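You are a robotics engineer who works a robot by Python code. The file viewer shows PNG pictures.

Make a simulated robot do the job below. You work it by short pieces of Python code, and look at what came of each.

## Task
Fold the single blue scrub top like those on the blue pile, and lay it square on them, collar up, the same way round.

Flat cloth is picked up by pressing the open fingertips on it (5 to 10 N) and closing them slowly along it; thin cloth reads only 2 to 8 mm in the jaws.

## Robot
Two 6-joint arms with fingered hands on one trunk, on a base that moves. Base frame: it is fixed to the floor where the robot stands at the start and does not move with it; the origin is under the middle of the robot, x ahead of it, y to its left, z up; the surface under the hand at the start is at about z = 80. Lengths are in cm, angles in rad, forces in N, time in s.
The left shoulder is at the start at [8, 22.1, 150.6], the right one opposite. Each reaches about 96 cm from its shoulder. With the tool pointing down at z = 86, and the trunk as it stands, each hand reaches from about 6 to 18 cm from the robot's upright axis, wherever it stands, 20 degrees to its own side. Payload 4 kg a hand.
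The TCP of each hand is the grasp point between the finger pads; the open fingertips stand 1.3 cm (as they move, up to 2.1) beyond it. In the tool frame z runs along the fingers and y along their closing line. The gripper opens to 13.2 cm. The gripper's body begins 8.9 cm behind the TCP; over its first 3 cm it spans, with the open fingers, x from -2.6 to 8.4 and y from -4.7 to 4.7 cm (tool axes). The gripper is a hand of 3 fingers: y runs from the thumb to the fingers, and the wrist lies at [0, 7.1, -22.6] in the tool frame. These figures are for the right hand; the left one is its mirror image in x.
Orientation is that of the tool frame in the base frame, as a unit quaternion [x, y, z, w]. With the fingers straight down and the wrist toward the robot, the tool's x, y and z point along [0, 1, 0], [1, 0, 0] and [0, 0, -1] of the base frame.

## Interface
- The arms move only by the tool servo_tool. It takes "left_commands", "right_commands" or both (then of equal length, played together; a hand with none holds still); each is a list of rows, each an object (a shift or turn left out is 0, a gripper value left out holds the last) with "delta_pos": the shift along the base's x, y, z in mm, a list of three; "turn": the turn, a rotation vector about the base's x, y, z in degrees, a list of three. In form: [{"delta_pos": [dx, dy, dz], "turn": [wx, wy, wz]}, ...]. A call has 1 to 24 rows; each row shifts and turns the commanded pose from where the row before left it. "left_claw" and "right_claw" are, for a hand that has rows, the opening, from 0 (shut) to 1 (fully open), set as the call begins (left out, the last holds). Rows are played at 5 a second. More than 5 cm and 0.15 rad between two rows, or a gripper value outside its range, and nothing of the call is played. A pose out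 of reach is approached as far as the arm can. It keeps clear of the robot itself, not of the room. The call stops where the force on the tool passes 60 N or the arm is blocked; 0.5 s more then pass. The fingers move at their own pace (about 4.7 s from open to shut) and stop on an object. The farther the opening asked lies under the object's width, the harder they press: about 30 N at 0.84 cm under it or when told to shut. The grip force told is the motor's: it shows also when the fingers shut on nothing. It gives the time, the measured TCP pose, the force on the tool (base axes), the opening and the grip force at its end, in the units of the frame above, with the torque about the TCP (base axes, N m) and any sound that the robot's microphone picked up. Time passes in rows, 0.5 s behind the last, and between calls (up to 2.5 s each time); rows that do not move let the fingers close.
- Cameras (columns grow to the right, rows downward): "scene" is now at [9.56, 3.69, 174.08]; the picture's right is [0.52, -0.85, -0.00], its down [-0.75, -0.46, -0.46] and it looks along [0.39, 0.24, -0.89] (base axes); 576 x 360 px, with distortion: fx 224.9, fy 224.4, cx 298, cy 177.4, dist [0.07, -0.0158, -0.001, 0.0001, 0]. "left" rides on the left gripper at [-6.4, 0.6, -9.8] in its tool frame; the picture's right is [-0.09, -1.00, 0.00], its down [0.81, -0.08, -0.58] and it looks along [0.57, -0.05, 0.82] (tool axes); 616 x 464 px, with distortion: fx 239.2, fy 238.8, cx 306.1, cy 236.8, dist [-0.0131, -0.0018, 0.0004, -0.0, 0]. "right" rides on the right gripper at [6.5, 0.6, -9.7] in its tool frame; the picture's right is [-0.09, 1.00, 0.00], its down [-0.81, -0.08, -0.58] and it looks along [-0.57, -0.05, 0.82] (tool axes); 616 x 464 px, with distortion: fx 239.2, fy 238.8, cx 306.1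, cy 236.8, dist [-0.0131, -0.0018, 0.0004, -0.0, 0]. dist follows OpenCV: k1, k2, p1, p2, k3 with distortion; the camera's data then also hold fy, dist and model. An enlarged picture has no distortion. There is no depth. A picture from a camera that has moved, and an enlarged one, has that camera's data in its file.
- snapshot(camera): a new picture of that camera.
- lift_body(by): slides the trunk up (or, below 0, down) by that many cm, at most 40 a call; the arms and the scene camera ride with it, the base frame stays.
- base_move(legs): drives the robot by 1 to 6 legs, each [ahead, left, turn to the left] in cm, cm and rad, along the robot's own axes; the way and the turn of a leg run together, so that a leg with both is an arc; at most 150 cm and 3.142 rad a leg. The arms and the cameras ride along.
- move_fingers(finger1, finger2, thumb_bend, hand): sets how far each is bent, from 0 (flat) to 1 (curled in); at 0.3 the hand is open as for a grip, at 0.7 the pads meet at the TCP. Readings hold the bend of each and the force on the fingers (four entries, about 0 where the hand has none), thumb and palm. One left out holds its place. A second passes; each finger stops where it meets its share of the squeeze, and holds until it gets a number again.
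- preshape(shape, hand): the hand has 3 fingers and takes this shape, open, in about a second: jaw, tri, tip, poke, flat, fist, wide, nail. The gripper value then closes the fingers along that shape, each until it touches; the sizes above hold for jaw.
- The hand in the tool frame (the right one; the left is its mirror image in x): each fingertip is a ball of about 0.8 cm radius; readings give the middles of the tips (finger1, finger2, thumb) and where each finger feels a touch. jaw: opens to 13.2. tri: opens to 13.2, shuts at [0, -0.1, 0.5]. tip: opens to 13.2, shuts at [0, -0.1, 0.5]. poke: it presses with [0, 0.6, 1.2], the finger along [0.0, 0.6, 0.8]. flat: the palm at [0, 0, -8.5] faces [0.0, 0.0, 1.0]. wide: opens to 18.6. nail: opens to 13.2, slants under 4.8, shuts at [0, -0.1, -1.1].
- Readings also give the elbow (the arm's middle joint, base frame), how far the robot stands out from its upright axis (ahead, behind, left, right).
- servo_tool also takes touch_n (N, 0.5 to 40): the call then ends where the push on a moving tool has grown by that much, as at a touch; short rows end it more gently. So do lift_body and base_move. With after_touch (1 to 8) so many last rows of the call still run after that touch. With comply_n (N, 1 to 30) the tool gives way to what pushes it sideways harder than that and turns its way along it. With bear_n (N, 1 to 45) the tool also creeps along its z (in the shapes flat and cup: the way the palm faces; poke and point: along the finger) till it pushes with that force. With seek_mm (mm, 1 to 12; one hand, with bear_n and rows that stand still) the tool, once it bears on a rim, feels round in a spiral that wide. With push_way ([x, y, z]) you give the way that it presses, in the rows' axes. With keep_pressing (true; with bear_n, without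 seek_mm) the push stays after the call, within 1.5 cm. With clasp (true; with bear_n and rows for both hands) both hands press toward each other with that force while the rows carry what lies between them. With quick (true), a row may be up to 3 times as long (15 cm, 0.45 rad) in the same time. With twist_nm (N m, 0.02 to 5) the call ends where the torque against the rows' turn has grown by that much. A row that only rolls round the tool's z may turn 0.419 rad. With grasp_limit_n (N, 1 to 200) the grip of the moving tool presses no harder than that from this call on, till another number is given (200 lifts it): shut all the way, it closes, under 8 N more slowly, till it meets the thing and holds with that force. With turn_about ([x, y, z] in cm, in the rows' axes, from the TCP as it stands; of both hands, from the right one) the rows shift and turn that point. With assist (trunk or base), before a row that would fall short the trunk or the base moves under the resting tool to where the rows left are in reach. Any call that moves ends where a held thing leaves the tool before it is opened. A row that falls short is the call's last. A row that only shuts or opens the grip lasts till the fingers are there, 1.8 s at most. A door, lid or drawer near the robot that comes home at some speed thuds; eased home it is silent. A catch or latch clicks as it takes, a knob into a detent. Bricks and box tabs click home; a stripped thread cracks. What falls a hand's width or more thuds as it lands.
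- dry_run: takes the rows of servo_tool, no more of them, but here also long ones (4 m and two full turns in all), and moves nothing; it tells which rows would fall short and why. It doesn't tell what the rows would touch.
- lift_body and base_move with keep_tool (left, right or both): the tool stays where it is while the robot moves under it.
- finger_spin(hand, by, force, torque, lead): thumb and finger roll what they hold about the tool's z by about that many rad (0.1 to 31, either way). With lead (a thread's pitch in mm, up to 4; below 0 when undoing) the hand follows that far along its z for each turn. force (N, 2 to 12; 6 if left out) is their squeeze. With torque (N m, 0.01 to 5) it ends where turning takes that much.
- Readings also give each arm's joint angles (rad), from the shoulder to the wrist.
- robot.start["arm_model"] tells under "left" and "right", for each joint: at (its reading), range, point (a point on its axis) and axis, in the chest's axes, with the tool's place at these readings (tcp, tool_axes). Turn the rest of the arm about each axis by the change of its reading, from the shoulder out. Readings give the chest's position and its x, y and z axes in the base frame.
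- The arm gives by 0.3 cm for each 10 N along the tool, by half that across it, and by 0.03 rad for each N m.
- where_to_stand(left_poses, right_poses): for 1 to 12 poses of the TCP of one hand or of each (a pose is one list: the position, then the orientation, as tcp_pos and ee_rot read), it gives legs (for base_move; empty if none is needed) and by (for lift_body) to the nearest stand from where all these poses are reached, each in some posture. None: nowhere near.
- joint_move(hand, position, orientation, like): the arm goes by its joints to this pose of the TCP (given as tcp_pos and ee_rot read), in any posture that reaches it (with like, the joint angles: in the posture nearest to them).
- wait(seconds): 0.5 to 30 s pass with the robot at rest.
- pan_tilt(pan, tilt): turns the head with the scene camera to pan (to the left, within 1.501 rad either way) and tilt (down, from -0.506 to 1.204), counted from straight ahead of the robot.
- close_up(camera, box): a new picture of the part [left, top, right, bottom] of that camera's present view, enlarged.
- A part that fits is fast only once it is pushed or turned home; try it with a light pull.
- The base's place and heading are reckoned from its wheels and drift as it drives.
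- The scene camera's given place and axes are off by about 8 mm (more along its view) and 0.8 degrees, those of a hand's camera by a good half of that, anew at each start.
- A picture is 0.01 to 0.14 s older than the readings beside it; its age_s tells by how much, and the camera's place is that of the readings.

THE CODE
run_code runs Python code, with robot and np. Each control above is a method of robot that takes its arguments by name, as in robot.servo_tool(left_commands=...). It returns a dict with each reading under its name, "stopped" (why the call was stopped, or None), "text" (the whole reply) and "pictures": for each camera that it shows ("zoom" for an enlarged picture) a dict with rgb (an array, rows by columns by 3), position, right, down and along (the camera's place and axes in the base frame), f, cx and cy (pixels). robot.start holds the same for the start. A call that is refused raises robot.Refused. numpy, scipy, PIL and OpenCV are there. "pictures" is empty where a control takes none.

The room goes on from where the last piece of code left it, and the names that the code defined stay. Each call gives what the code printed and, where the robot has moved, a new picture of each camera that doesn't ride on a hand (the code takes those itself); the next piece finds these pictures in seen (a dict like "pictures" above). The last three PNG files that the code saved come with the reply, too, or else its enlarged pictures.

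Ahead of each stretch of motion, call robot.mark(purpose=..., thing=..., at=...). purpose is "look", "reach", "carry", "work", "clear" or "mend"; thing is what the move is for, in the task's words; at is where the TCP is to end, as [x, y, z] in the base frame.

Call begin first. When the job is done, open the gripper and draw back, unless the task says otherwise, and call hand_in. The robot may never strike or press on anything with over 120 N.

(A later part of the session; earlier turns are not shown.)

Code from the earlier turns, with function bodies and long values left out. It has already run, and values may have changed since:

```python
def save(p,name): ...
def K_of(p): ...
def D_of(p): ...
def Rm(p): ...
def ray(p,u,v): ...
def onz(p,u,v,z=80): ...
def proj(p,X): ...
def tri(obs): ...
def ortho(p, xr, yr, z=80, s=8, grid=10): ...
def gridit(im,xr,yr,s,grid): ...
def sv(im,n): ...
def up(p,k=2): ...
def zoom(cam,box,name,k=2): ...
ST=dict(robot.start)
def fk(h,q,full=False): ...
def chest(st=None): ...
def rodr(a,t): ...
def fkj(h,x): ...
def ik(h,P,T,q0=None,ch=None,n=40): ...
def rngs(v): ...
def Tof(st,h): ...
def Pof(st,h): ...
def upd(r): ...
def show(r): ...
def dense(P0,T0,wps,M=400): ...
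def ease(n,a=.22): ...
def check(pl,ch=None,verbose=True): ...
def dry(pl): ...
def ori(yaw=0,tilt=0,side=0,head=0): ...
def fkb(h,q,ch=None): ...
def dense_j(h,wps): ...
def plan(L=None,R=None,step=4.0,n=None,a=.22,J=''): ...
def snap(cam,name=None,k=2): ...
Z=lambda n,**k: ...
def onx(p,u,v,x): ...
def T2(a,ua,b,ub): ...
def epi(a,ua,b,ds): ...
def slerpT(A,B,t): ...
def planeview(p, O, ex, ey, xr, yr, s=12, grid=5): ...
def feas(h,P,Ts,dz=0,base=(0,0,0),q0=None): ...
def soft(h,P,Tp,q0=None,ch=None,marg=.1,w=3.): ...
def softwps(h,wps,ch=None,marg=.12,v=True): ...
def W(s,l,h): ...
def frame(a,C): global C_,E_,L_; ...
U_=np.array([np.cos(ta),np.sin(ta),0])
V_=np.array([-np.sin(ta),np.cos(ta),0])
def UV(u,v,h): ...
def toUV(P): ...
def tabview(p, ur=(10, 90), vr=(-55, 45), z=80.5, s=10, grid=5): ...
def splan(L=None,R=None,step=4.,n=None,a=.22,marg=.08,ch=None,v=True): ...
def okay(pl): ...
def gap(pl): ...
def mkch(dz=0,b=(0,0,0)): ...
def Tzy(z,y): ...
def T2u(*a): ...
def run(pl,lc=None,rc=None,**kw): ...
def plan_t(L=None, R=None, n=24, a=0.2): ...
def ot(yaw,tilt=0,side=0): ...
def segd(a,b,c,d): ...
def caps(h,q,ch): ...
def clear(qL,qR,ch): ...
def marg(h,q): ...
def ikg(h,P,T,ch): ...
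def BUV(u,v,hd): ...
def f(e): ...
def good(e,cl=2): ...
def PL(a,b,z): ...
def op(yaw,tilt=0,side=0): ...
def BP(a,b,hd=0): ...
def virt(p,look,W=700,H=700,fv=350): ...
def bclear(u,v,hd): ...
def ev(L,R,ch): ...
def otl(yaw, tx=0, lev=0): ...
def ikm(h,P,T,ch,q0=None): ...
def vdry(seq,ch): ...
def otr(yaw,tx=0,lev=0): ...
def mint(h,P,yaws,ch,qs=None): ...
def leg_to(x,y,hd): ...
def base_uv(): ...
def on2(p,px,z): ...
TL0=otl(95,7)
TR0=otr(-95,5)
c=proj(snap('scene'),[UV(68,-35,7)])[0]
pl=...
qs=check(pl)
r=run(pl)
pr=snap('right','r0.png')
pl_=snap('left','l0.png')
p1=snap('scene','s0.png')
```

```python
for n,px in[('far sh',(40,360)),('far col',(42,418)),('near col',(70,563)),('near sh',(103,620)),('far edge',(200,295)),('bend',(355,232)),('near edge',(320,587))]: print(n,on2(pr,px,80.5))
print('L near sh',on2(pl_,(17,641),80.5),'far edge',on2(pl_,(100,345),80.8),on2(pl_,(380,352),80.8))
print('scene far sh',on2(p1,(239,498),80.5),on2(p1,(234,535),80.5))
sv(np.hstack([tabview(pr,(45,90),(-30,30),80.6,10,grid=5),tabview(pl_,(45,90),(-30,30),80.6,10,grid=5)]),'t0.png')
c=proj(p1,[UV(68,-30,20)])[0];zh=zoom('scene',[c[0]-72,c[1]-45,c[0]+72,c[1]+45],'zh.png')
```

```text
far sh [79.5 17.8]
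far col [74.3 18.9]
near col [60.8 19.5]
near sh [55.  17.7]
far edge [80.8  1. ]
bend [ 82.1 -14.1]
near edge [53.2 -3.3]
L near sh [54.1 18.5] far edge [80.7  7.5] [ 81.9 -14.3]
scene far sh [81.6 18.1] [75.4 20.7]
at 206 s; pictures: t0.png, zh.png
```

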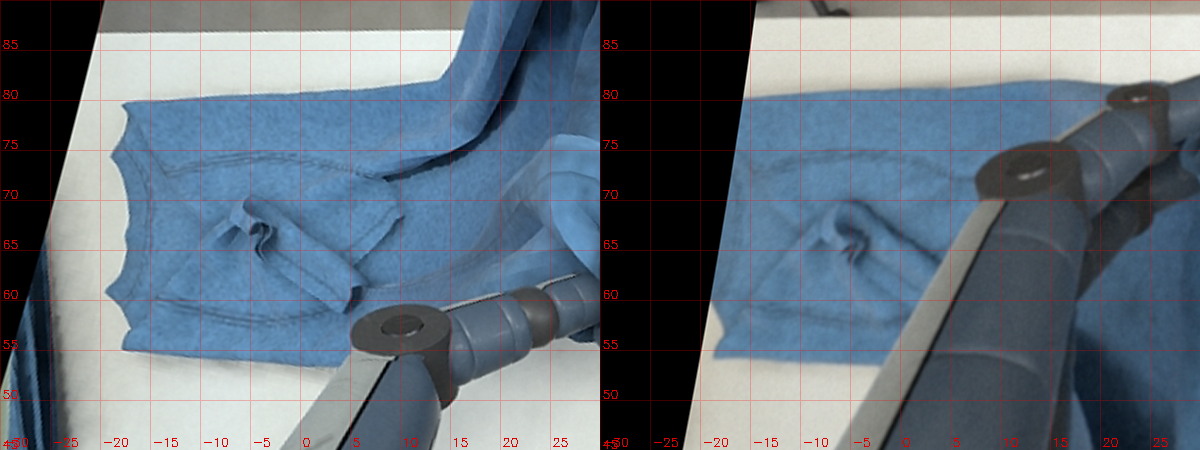

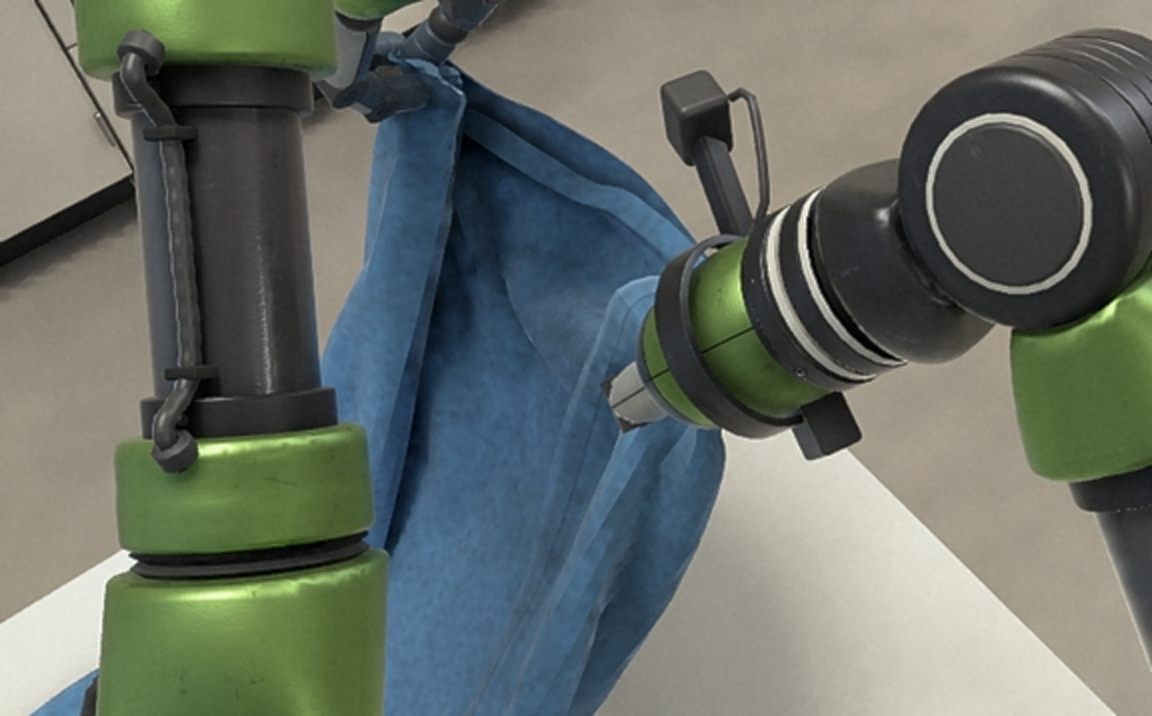

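```python
for B1 in[(9.2,17,-41),(9.2,19,-41),(9.2,21,-41)]:
  for dz in(-10,-5):
    ch=mkch(dz,BUV(*B1))
    for v,h,(yl,tl,yr,tr) in[(5,16,(90,10,-95,20)),(18.5,3,(85,0,-90,10)),(18.5,1.5,(90,0,-90,0)),(18.5,1.5,(80,-5,-80,8))]:
        e=ev((UV(77.5,v,h),otl(yl,tl)),(UV(57.5,v,h),otr(yr,tr)),ch);print(B1,dz,v,h,(yl,tl,yr,tr),f(e),e['qL'],e['qR'])
ch=mkch(-10,BUV(9.2,19,-41))
seq=[((UV(78,v,h),otl(90,10)),(UV(57.5,v,h),otr(-95,20))) for v,h in[(-5,22),(5,14)]]+[((UV(77.5,v,2),otl(85,0)),(UV(57.5,v,2),otr(-90,5))) for v in range(14,32,2)]
print([float(ev(*s,ch)['cl']) for s in seq]);print(vdry(seq,ch)[:500])
```

```text
(9.2, 17, -41) -10 5 16 (90, 10, -95, 20) eL0.0 eR0.0 mL0.40 mR0.47 cl3.7 [ 0.36  0.3   0.    1.74  0.59 -1.6   2.02] [-0.78  0.33  0.    1.66  0.64 -1.54  1.73]
(9.2, 17, -41) -10 18.5 3 (85, 0, -90, 10) eL0.0 eR0.0 mL0.34 mR0.77 cl1.0 [ 0.65  0.28  0.    1.39  0.7  -1.67  1.62] [-1.01  0.49  0.    1.06  0.66 -1.24  1.69]
(9.2, 17, -41) -10 18.5 1.5 (90, 0, -90, 0) eL0.0 eR0.0 mL0.42 mR0.72 cl1.7 [ 0.65  0.26  0.    1.37  0.69 -1.58  1.66] [-0.99  0.65  0.    0.76  0.71 -1.27  1.68]
(9.2, 17, -41) -10 18.5 1.5 (80, -5, -80, 8) eL0.0 eR0.0 mL0.28 mR0.69 cl2.0 [ 0.65  0.36  0.    1.23  0.69 -1.73  1.56] [-1.    0.57  0.    0.89  0.71 -1.32  1.49]
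(9.2, 17, -41) -5 5 16 (90, 10, -95, 20) eL0.0 eR0.0 mL0.52 mR0.57 cl4.5 [ 0.36  0.26  0.    1.65  0.59 -1.49  1.95] [-0.79  0.3   0.    1.56  0.65 -1.43  1.65]
(9.2, 17, -41) -5 18.5 3 (85, 0, -90, 10) eL0.0 eR0.0 mL0.45 mR0.81 cl2.6 [ 0.65  0.29  0.    1.23  0.7  -1.55  1.52] [-1.01  0.53  0.    0.85  0.7  -1.1   1.57]
(9.2, 17, -41) -5 18.5 1.5 (90, 0, -90, 0) eL0.0 eR0.1 mL0.54 mR0.09 cl3.3 [ 0.65  0.28  0.    1.2   0.7  -1.47  1.56] [-0.99  0.9   0.    0.12  0.84 -0.99  1.38]
(9.2, 17, -41) -5 18.5 1.5 (80, -5, -80, 8) eL0.0 eR0.0 mL0.41 mR0.56 cl3.9 [ 0.65  0.39  0.    1.04  0.68 -1.6   1.46] [-1.    0.65  0.    0.59  0.76 -1.16  1.34]
(9.2, 19, -41) -10 5 16 (90, 10, -95, 20) eL0.0 eR0.0 mL0.43 mR0.44 cl4.5 [ 0.32  0.32  0.    1.72  0.57 -1.58  2.05] [-0.74  0.33  0.    1.67  0.66 -1.57  1.7 ]
(9.2, 19, -41) -10 18.5 3 (85, 0, -90, 10) eL0.0 eR0.0 mL0.37 mR0.74 cl1.9 [ 0.61  0.28  0.    1.39  0.7  -1.64  1.65] [-0.98  0.47  0.    1.09  0.66 -1.27  1.67]
(9.2, 19, -41) -10 18.5 1.5 (90, 0, -90, 0) eL0.0 eR0.0 mL0.45 mR0.70 cl2.6 [ 0.61  0.27  0.    1.37  0.69 -1.56  1.69] [-0.96  0.63  0.    0.8   0.71 -1.31  1.67]
(9.2, 19, -41) -10 18.5 1.5 (80, -5, -80, 8) eL0.0 eR0.0 mL0.31 mR0.66 cl2.8 [ 0.61  0.36  0.    1.23  0.7  -1.7   1.59] [-0.96  0.55  0.    0.93  0.71 -1.35  1.48]
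(9.2, 19, -41) -5 5 16 (90, 10, -95, 20) eL0.0 eR0.0 mL0.54 mR0.55 cl5.3 [ 0.32  0.28  0.    1.62  0.57 -1.46  1.97] [-0.74  0.3   0.    1.57  0.66 -1.46  1.62]
(9.2, 19, -41) -5 18.5 3 (85, 0, -90, 10) eL0.0 eR0.0 mL0.48 mR0.85 cl3.5 [ 0.61  0.3   0.    1.22  0.7  -1.52  1.55] [-0.98  0.51  0.    0.89  0.71 -1.14  1.55]
(9.2, 19, -41) -5 18.5 1.5 (90, 0, -90, 0) eL0.0 eR0.0 mL0.57 mR0.36 cl4.2 [ 0.61  0.29  0.    1.19  0.7  -1.44  1.59] [-0.96  0.76  0.    0.4   0.77 -1.11  1.48]
(9.2, 19, -41) -5 18.5 1.5 (80, -5, -80, 8) eL0.0 eR0.0 mL0.43 mR0.62 cl4.7 [ 0.61  0.39  0.    1.04  0.69 -1.57  1.48] [-0.96  0.62  0.    0.65  0.75 -1.2   1.33]
(9.2, 21, -41) -10 5 16 (90, 10, -95, 20) eL0.0 eR0.0 mL0.46 mR0.42 cl5.3 [ 0.28  0.34  0.    1.69  0.55 -1.55  2.07] [-0.7   0.33  0.    1.67  0.67 -1.59  1.68]
(9.2, 21, -41) -10 18.5 3 (85, 0, -90, 10) eL0.0 eR0.0 mL0.40 mR0.71 cl2.7 [ 0.57  0.29  0.    1.38  0.7  -1.61  1.68] [-0.94  0.46  0.    1.12  0.67 -1.3   1.64]
(9.2, 21, -41) -10 18.5 1.5 (90, 0, -90, 0) eL0.0 eR0.0 mL0.48 mR0.67 cl3.4 [ 0.57  0.28  0.    1.36  0.69 -1.53  1.72] [-0.93  0.61  0.    0.83  0.7  -1.34  1.65]
(9.2, 21, -41) -10 18.5 1.5 (80, -5, -80, 8) eL0.0 eR0.0 mL0.34 mR0.63 cl3.6 [ 0.57  0.37  0.    1.21  0.7  -1.67  1.62] [-0.93  0.53  0.    0.96  0.71 -1.38  1.46]
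(9.2, 21, -41) -5 5 16 (90, 10, -95, 20) eL0.0 eR0.0 mL0.57 mR0.52 cl6.2 [ 0.28  0.3   0.    1.59  0.56 -1.44  2.  ] [-0.7   0.3   0.    1.57  0.68 -1.48  1.59]
(9.2, 21, -41) -5 18.5 3 (85, 0, -90, 10) eL0.0 eR0.0 mL0.51 mR0.84 cl4.3 [ 0.57  0.3   0.    1.21  0.7  -1.5   1.58] [-0.94  0.49  0.    0.92  0.71 -1.17  1.53]
(9.2, 21, -41) -5 18.5 1.5 (90, 0, -90, 0) eL0.0 eR0.0 mL0.60 mR0.45 cl5.0 [ 0.57  0.29  0.    1.18  0.7  -1.41  1.62] [-0.93  0.71  0.    0.49  0.76 -1.16  1.48]
(9.2, 21, -41) -5 18.5 1.5 (80, -5, -80, 8) eL0.0 eR0.0 mL0.46 mR0.66 cl5.5 [ 0.57  0.4   0.    1.02  0.69 -1.55  1.51] [-0.93  0.6   0.    0.7   0.75 -1.23  1.32]
[7.7, 4.8, 4.1, 3.2, 2.4, 1.5, 0.6, -0.2, -1.1, -1.9, -2.7]
right hand would fall short: row 11 (row 11: the arm would meet the other arm; short by 0.5 cm and 0.0 rad; the last pose is in reach with the trunk moved by -45.0 cm; with assist the robot looks for a place from which the rows are in reach)
left fingertips at the last pose, as now bent (base frame): [[74.6, 25.6, 81.4], [72.1, 25.7, 81.6], [73.5, 24.5, 81.9]]
right fingertips at the last pose, as now bent (base frame): [[55.4, 19.7, 81.5], [53.1, 19.0, 81.4], [54.0, 20.4, 81.6]]
at 206 s; pictures: scene
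```

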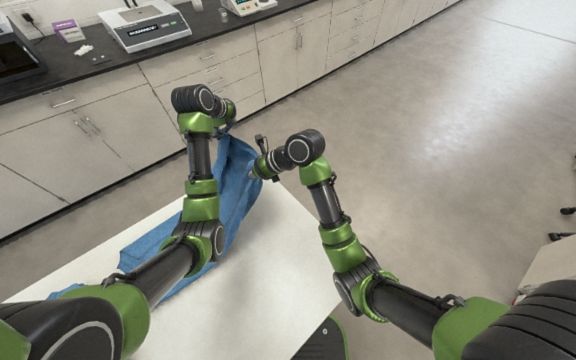

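```python
u,v,hd=base_uv();b=ST['robot x, y, heading'];t=np.array(b[:2])+24*V_[:2]-0.4*U_[:2]
lg=leg_to(t[0],t[1],np.degrees(b[2]));print(lg)
r=robot.base_move(legs=[lg]);show(r);print(base_uv(),toUV(Pof(ST,'left')),toUV(Pof(ST,'right')))
pr=snap('right','r0.png');pl_=snap('left','l0.png');p1=snap('scene')
sv(np.hstack([tabview(pr,(45,92),(-30,30),80.6,10,grid=5),tabview(pl_,(45,92),(-30,30),80.6,10,grid=5)]),'t0.png')
```

```text
[-16.033939507609304, 17.862608540365137, 0.0]
t 208.1 stopped None
  left [ 78.6  11.4 108.5] z-ax [ 0.39  0.1  -0.91] y-ax [-0.24  0.97  0.  ] F [1.2, 0.3, -0.6] w 0.42 gf 30.2
  right [ 56.3   5.8 108.5] z-ax [ 0.57  0.05 -0.82] y-ax [ 0.07 -1.   -0.  ] F [-1.9, 2.7, -2.5] w 0.0 gf 29.9
(np.float64(8.9), np.float64(18.9), np.float64(-41.1)) [79.02153899 -8.24653722 28.46      ] [56.00734434 -8.20986478 28.51      ]
at 208 s; pictures: scene, r0.png, l0.png, t0.png
```

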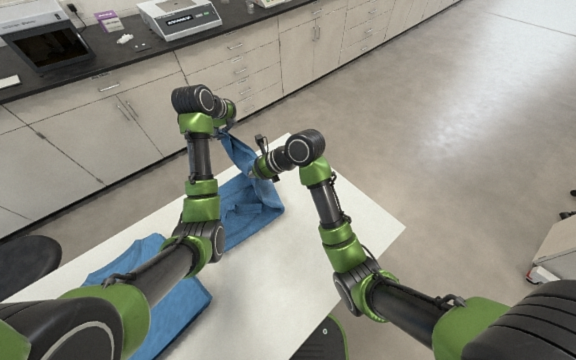

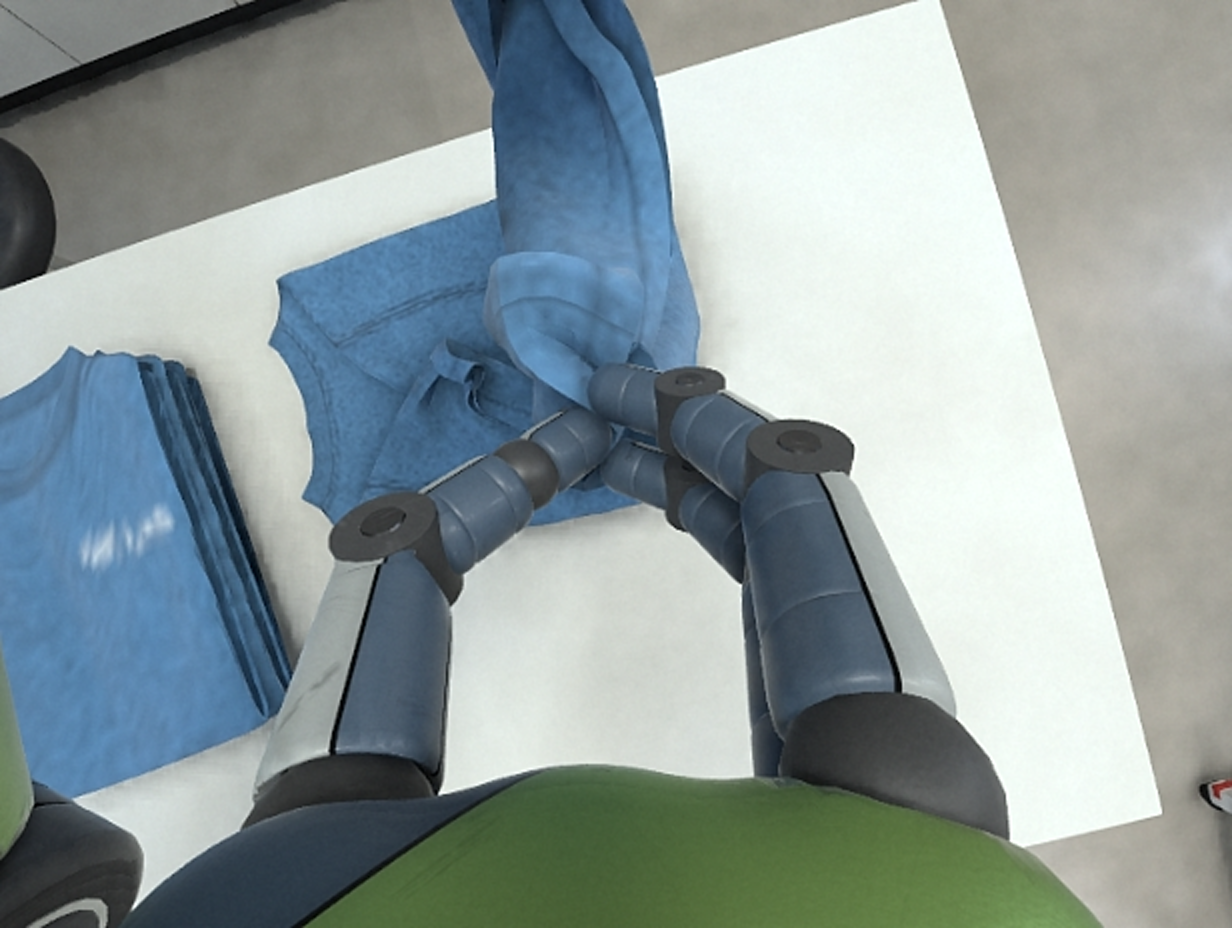

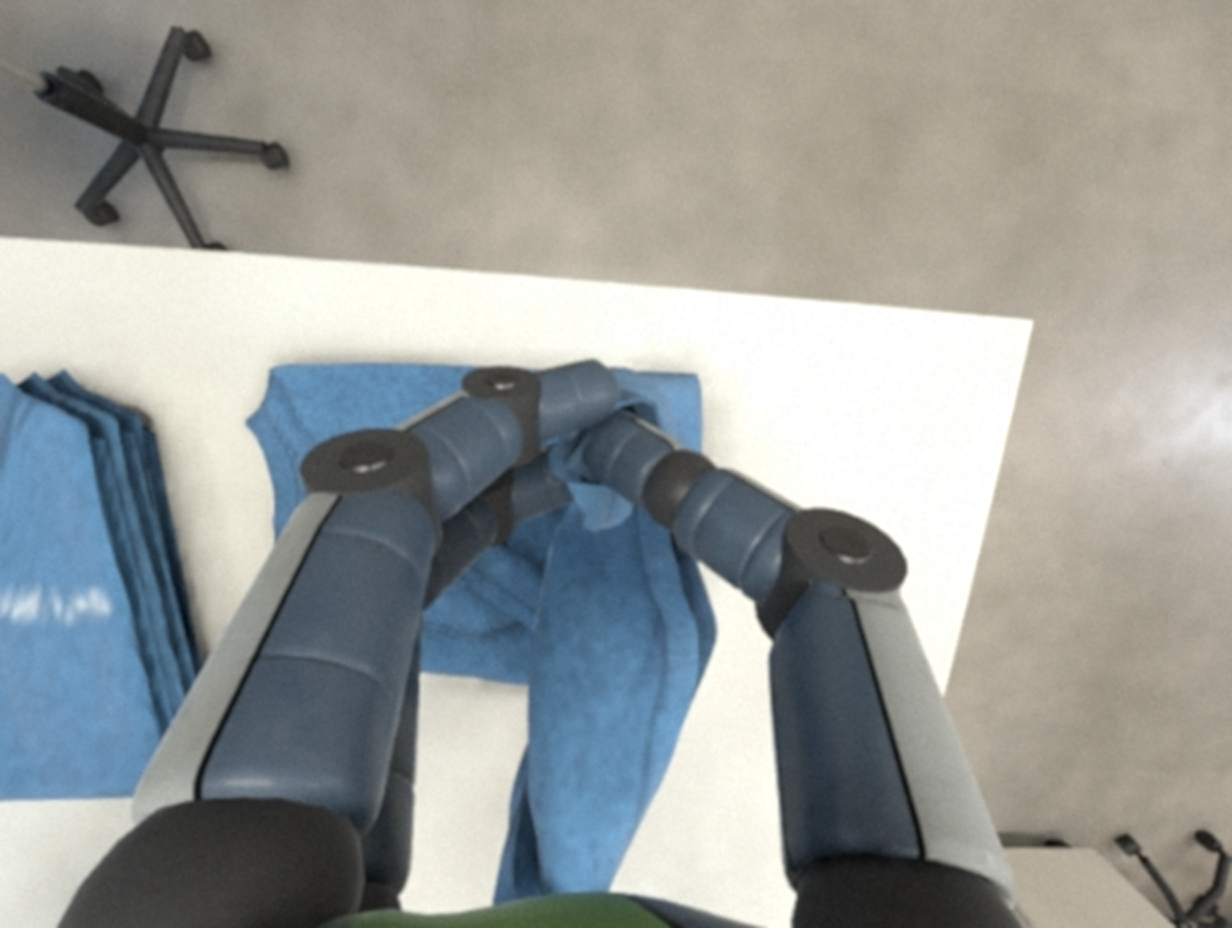

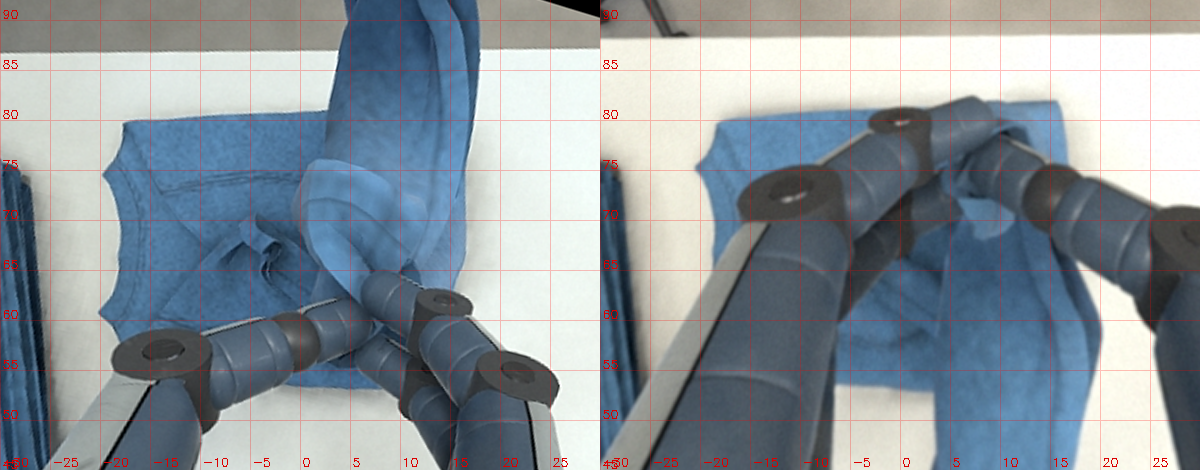

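```python
c=proj(p1,[UV(68,-10,12)])[0];zh=zoom('scene',[c[0]-80,c[1]-50,c[0]+80,c[1]+50],'zh0.png')
pl=plan_t(L=[(UV(79,1,20),otl(90,14)),(UV(78.8,10,11),otl(88,6))],R=[(UV(56,1,20),otr(-96,25)),(UV(56.2,10,11),otr(-92,15))],n=12)
qs=check(pl);assert okay(pl)
r=run(pl)
pr=snap('right','r0.png');pl_=snap('left','l0.png');p1=snap('scene')
c=proj(p1,[UV(68,0,5)])[0];zh=zoom('scene',[c[0]-80,c[1]-50,c[0]+80,c[1]+50],'zh.png')
```

```text
left rows 12 bad [] maxdq 0.04 qend [ 0.45  0.32  0.    1.56  0.65 -1.59  1.88]
right rows 12 bad [] maxdq 0.07 qend [-0.84  0.35  0.    1.51  0.65 -1.5   1.71]
t 211.4 stopped None
  left [73.9 29.1 91. ] z-ax [ 0.11  0.03 -0.99] y-ax [-0.21  0.98  0.  ] F [0.5, 0.5, 0.4] w 0.39 gf 30.2
  right [51.9 23.6 91. ] z-ax [ 0.25  0.06 -0.97] y-ax [ 0.21 -0.98 -0.  ] F [-0.5, 0.8, -1.1] w 0.0 gf 29.6
  UV [78.8 10.1 11. ] [56.1 10.1 11. ]
at 212 s; pictures: scene, r0.png, l0.png, zh.png
```

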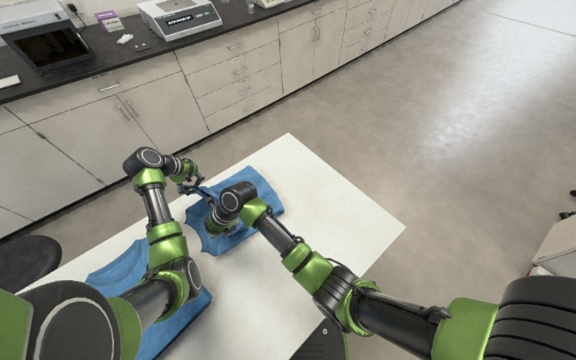

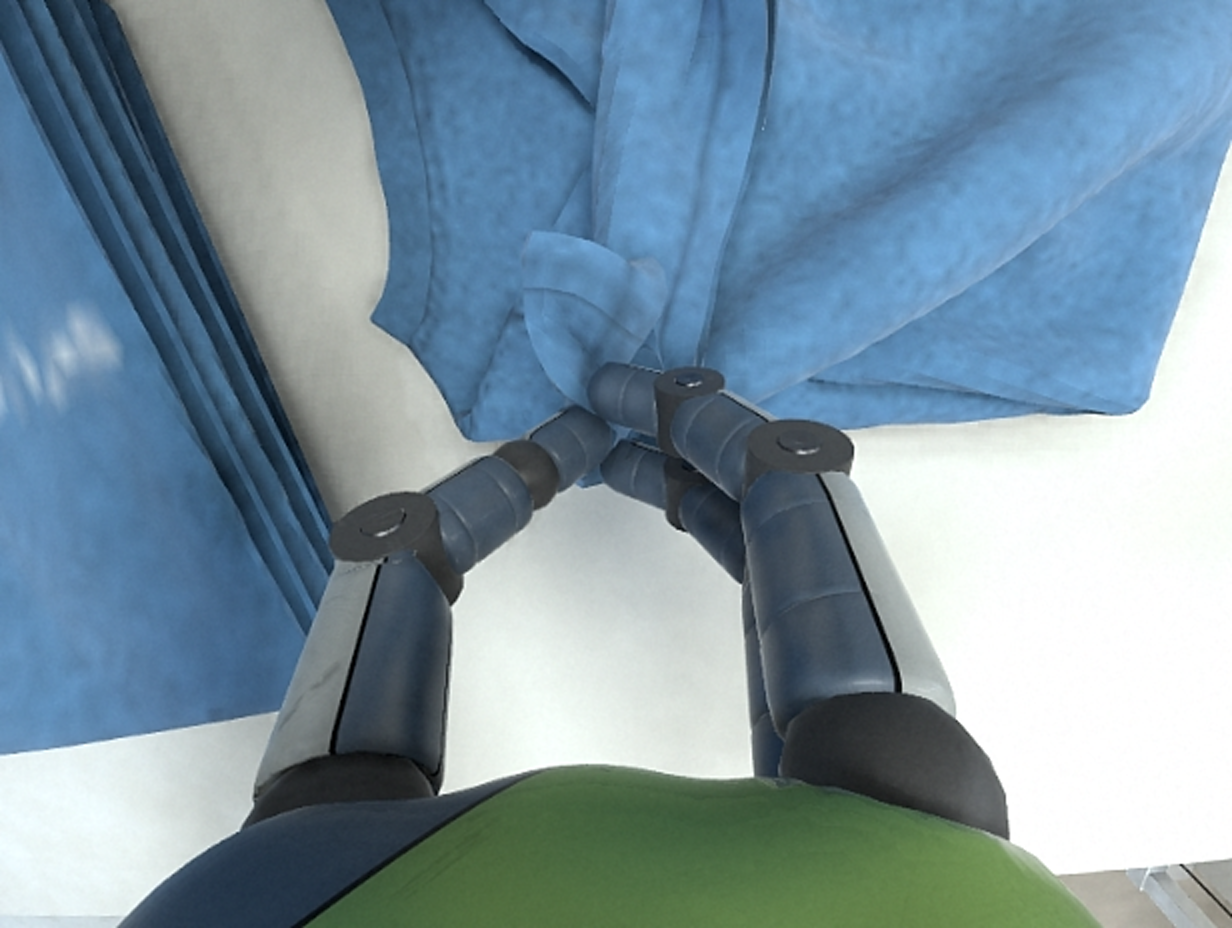

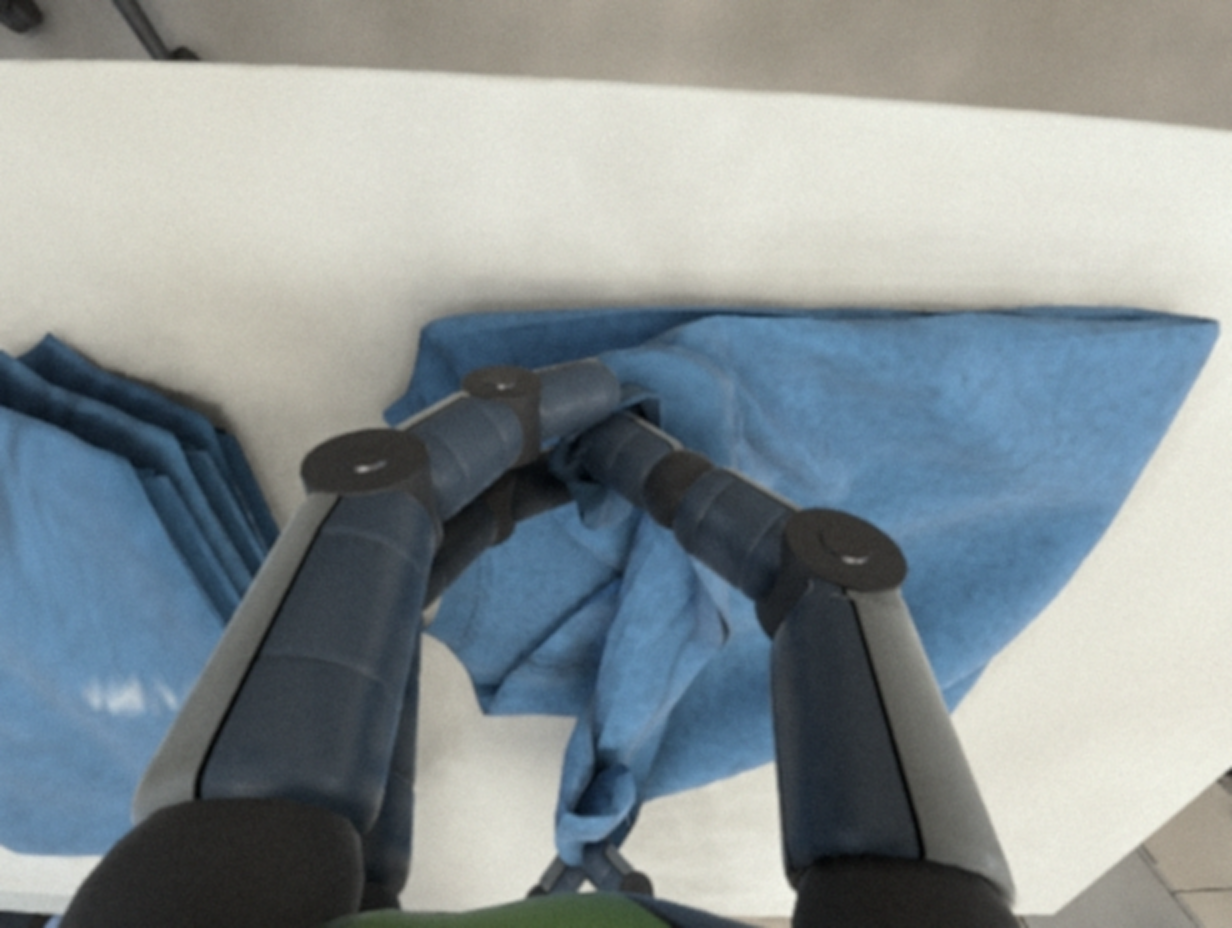

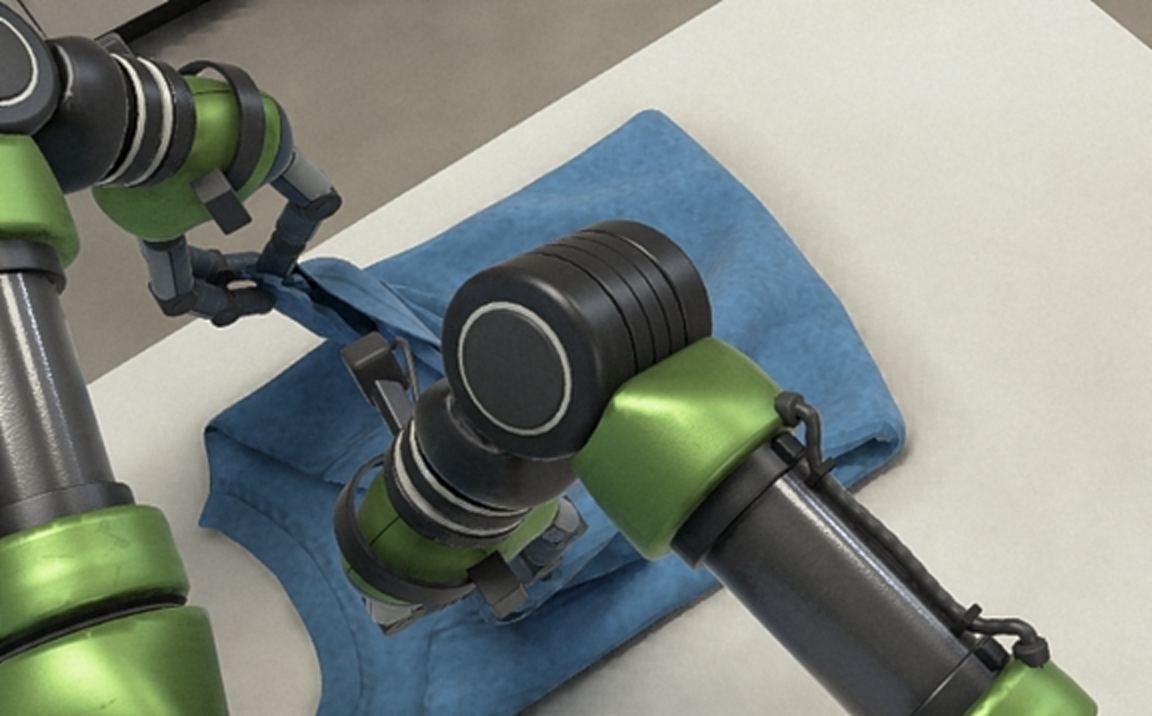

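```python
pl=plan_t(L=[(UV(78.6,16,7.5),otl(87,2)),(UV(78.2,18.6,4),otl(87,0))],R=[(UV(56.4,16,7.5),otr(-90,10)),(UV(56.8,18.6,4),otr(-90,6))],n=8)
qs=check(pl);assert okay(pl)
r=run(pl)
pr=snap('right','r0.png');pl_=snap('left','l0.png');p1=snap('scene')
c=proj(p1,[UV(68,4,3)])[0];zh=zoom('scene',[c[0]-80,c[1]-50,c[0]+80,c[1]+50],'zh.png')
```

```text
left rows 8 bad [] maxdq 0.04 qend [ 0.62  0.31  0.    1.38  0.7  -1.64  1.68]
right rows 8 bad [] maxdq 0.09 qend [-0.98  0.52  0.    1.06  0.67 -1.33  1.71]
t 214.3 stopped None
  left [71.2 37.2 84. ] z-ax [-0. -0. -1.] y-ax [-0.2   0.98 -0.  ] F [1.3, 0.6, 0.9] w 0.39 gf 30.0
  right [50.5 32.  84. ] z-ax [ 0.11  0.02 -0.99] y-ax [ 0.24 -0.97  0.01] F [-0.4, -0.3, 0.2] w 0.0 gf 29.7
  UV [78.2 18.6  4. ] [56.8 18.7  4. ]
at 215 s; pictures: scene, r0.png, l0.png, zh.png
```

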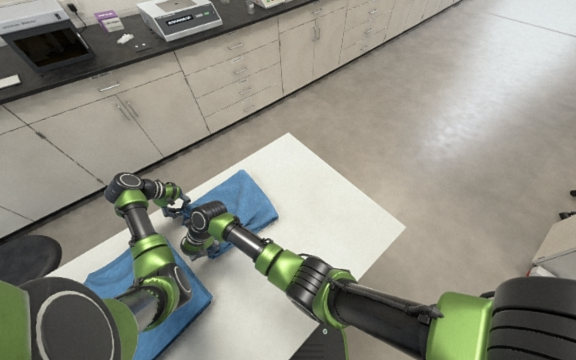

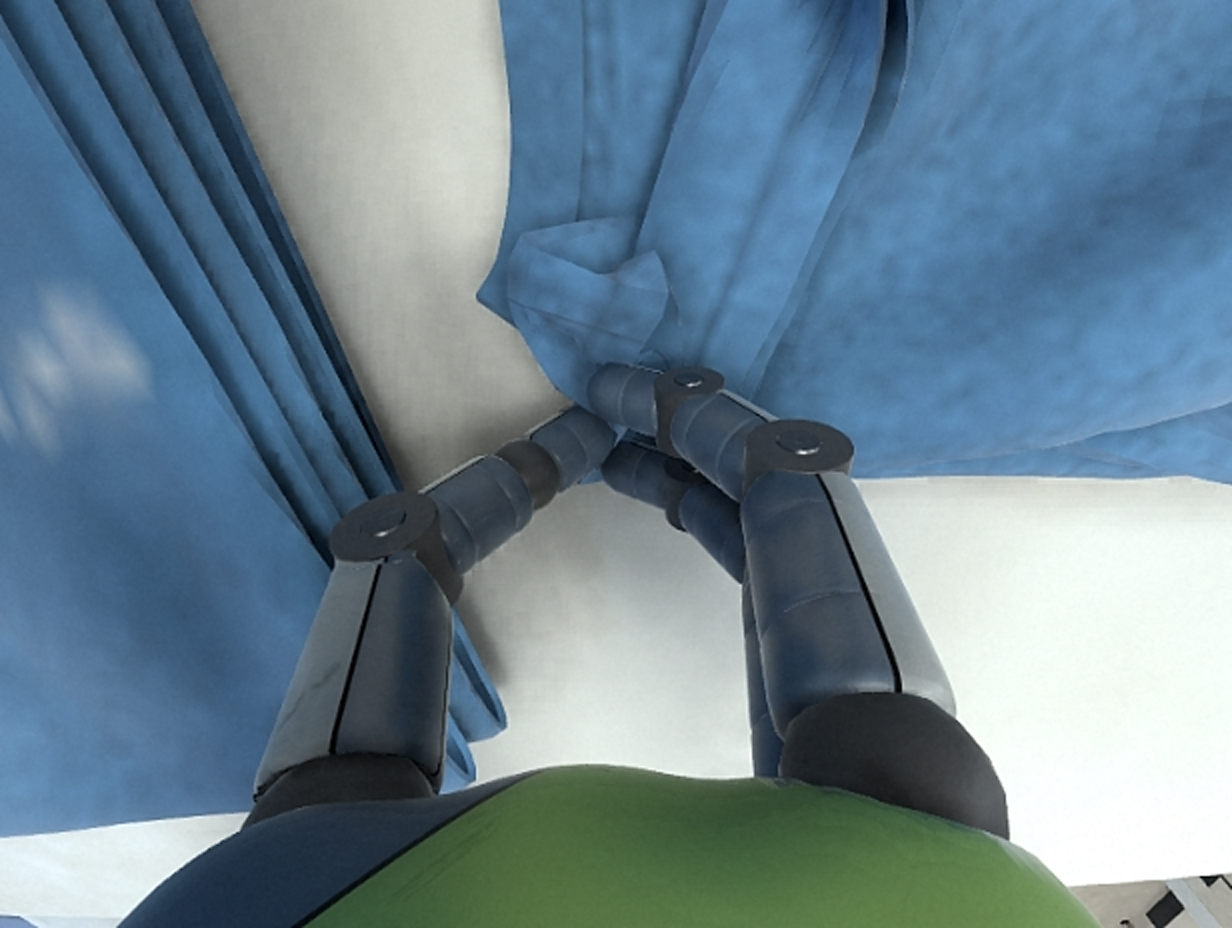

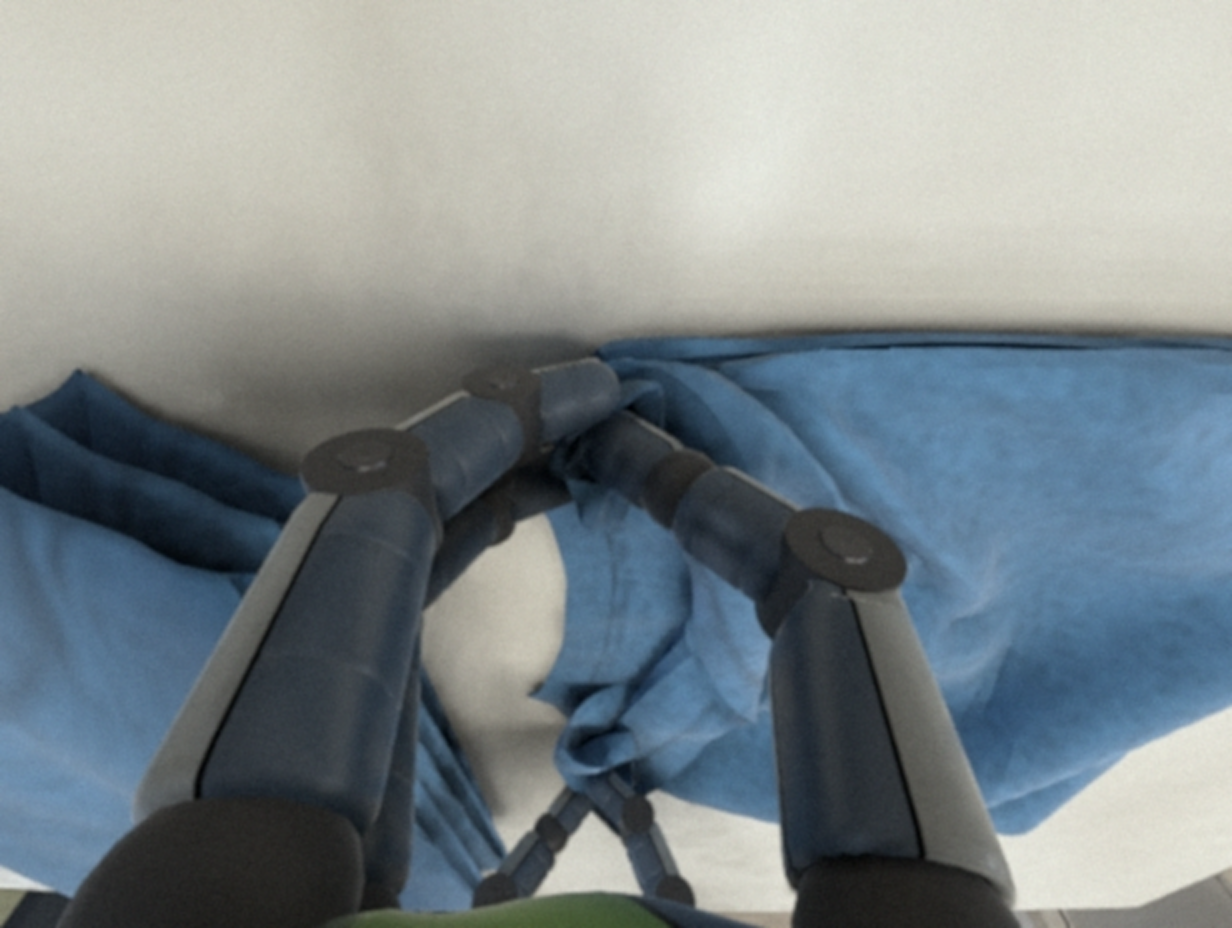

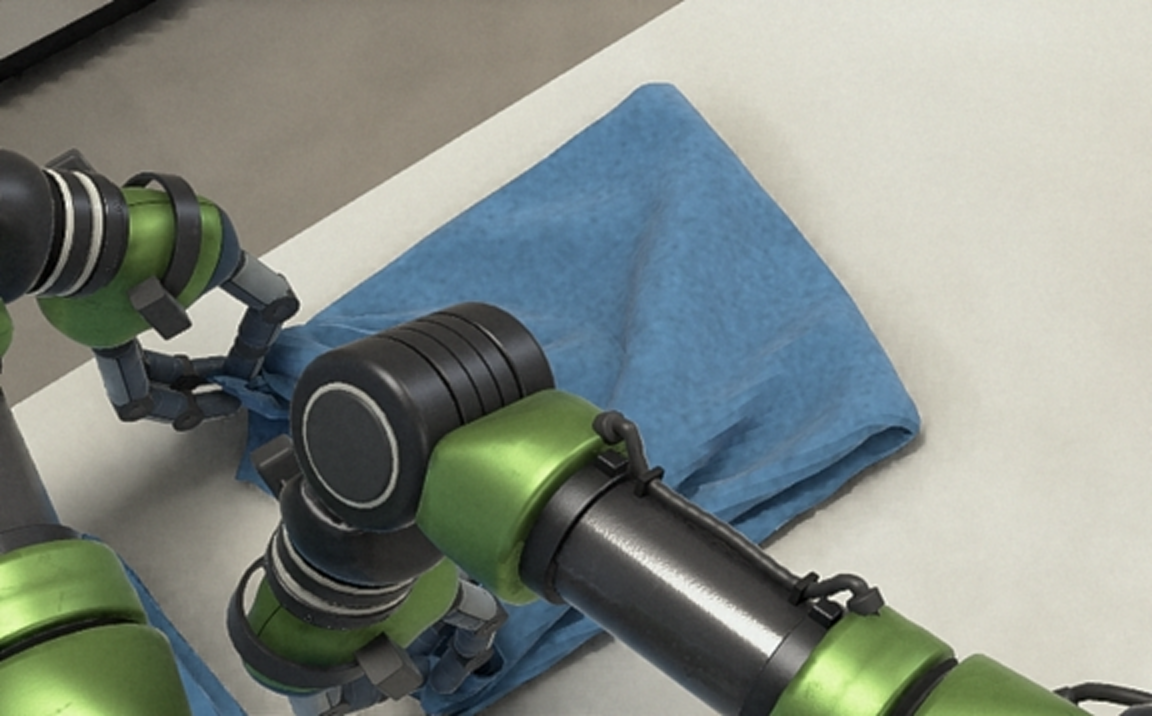

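```python
print('fold corners',on2(zh,(665,85),81.5),on2(zh,(920,430),81.5),on2(zh,(850,295),81.5))
robot.mark(purpose='clear',thing='hem corners of the blue scrub top',at=[float(x) for x in UV(77,20,9)])
pl=plan_t(L=[(UV(78.2,19.5,3.9),None),(UV(78,20.5,5),None),(UV(77,20.5,9.5),otl(88,0))],R=[(UV(56.8,19.6,3.9),None),(UV(57,20.6,5),None),(UV(58,20.5,9.5),otr(-90,8))],n=10,a=.45)
print([toUV(p).round(1) for p in pl['left']['P']])
qs=check(pl);assert okay(pl)
r=run(pl,lc=.4,rc=.4)
pr=snap('right','r0.png');pl_=snap('left','l0.png');p1=snap('scene')
sv(np.hstack([tabview(pr,(48,86),(-2,28),81.2,20,grid=2),tabview(pl_,(48,86),(-2,28),81.2,20,grid=2)]),'t0.png')
```

```text
fold corners [ 82.3 -11.2] [52.3 -8.6] [ 61.9 -10.9]
[array([78.2, 18.6,  4. ]), array([78.2, 19. ,  3.9]), array([78.2, 19.5,  3.9]), array([78.1, 20.1,  4.2]), array([78. , 20.5,  5. ]), array([77.7, 20.6,  5.9]), array([77.5, 20.6,  6.9]), array([77.3, 20.6,  7.7]), array([77.2, 20.6,  8.5]), array([77.1, 20.5,  9.1]), array([77. , 20.5,  9.5])]
left rows 10 bad [] maxdq 0.04 qend [ 0.66  0.29  0.    1.58  0.71 -1.78  1.78]
right rows 10 bad [] maxdq 0.03 qend [-1.01  0.54  0.    1.18  0.64 -1.4   1.8 ]
t 217.2 stopped None
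  left [69.7 38.8 89.5] z-ax [-0. -0. -1.] y-ax [-0.21  0.98 -0.  ] F [0.9, 0.8, 0.1] w 5.25 gf 0.1
  right [51.2 34.  89.4] z-ax [ 0.13  0.04 -0.99] y-ax [ 0.25 -0.97 -0.  ] F [-0.8, 1.2, -1.0] w 5.3 gf 0.1
  UV [77.1 20.5  9.5] [58.  20.4  9.5]
at 217 s; pictures: scene, r0.png, l0.png, t0.png
```

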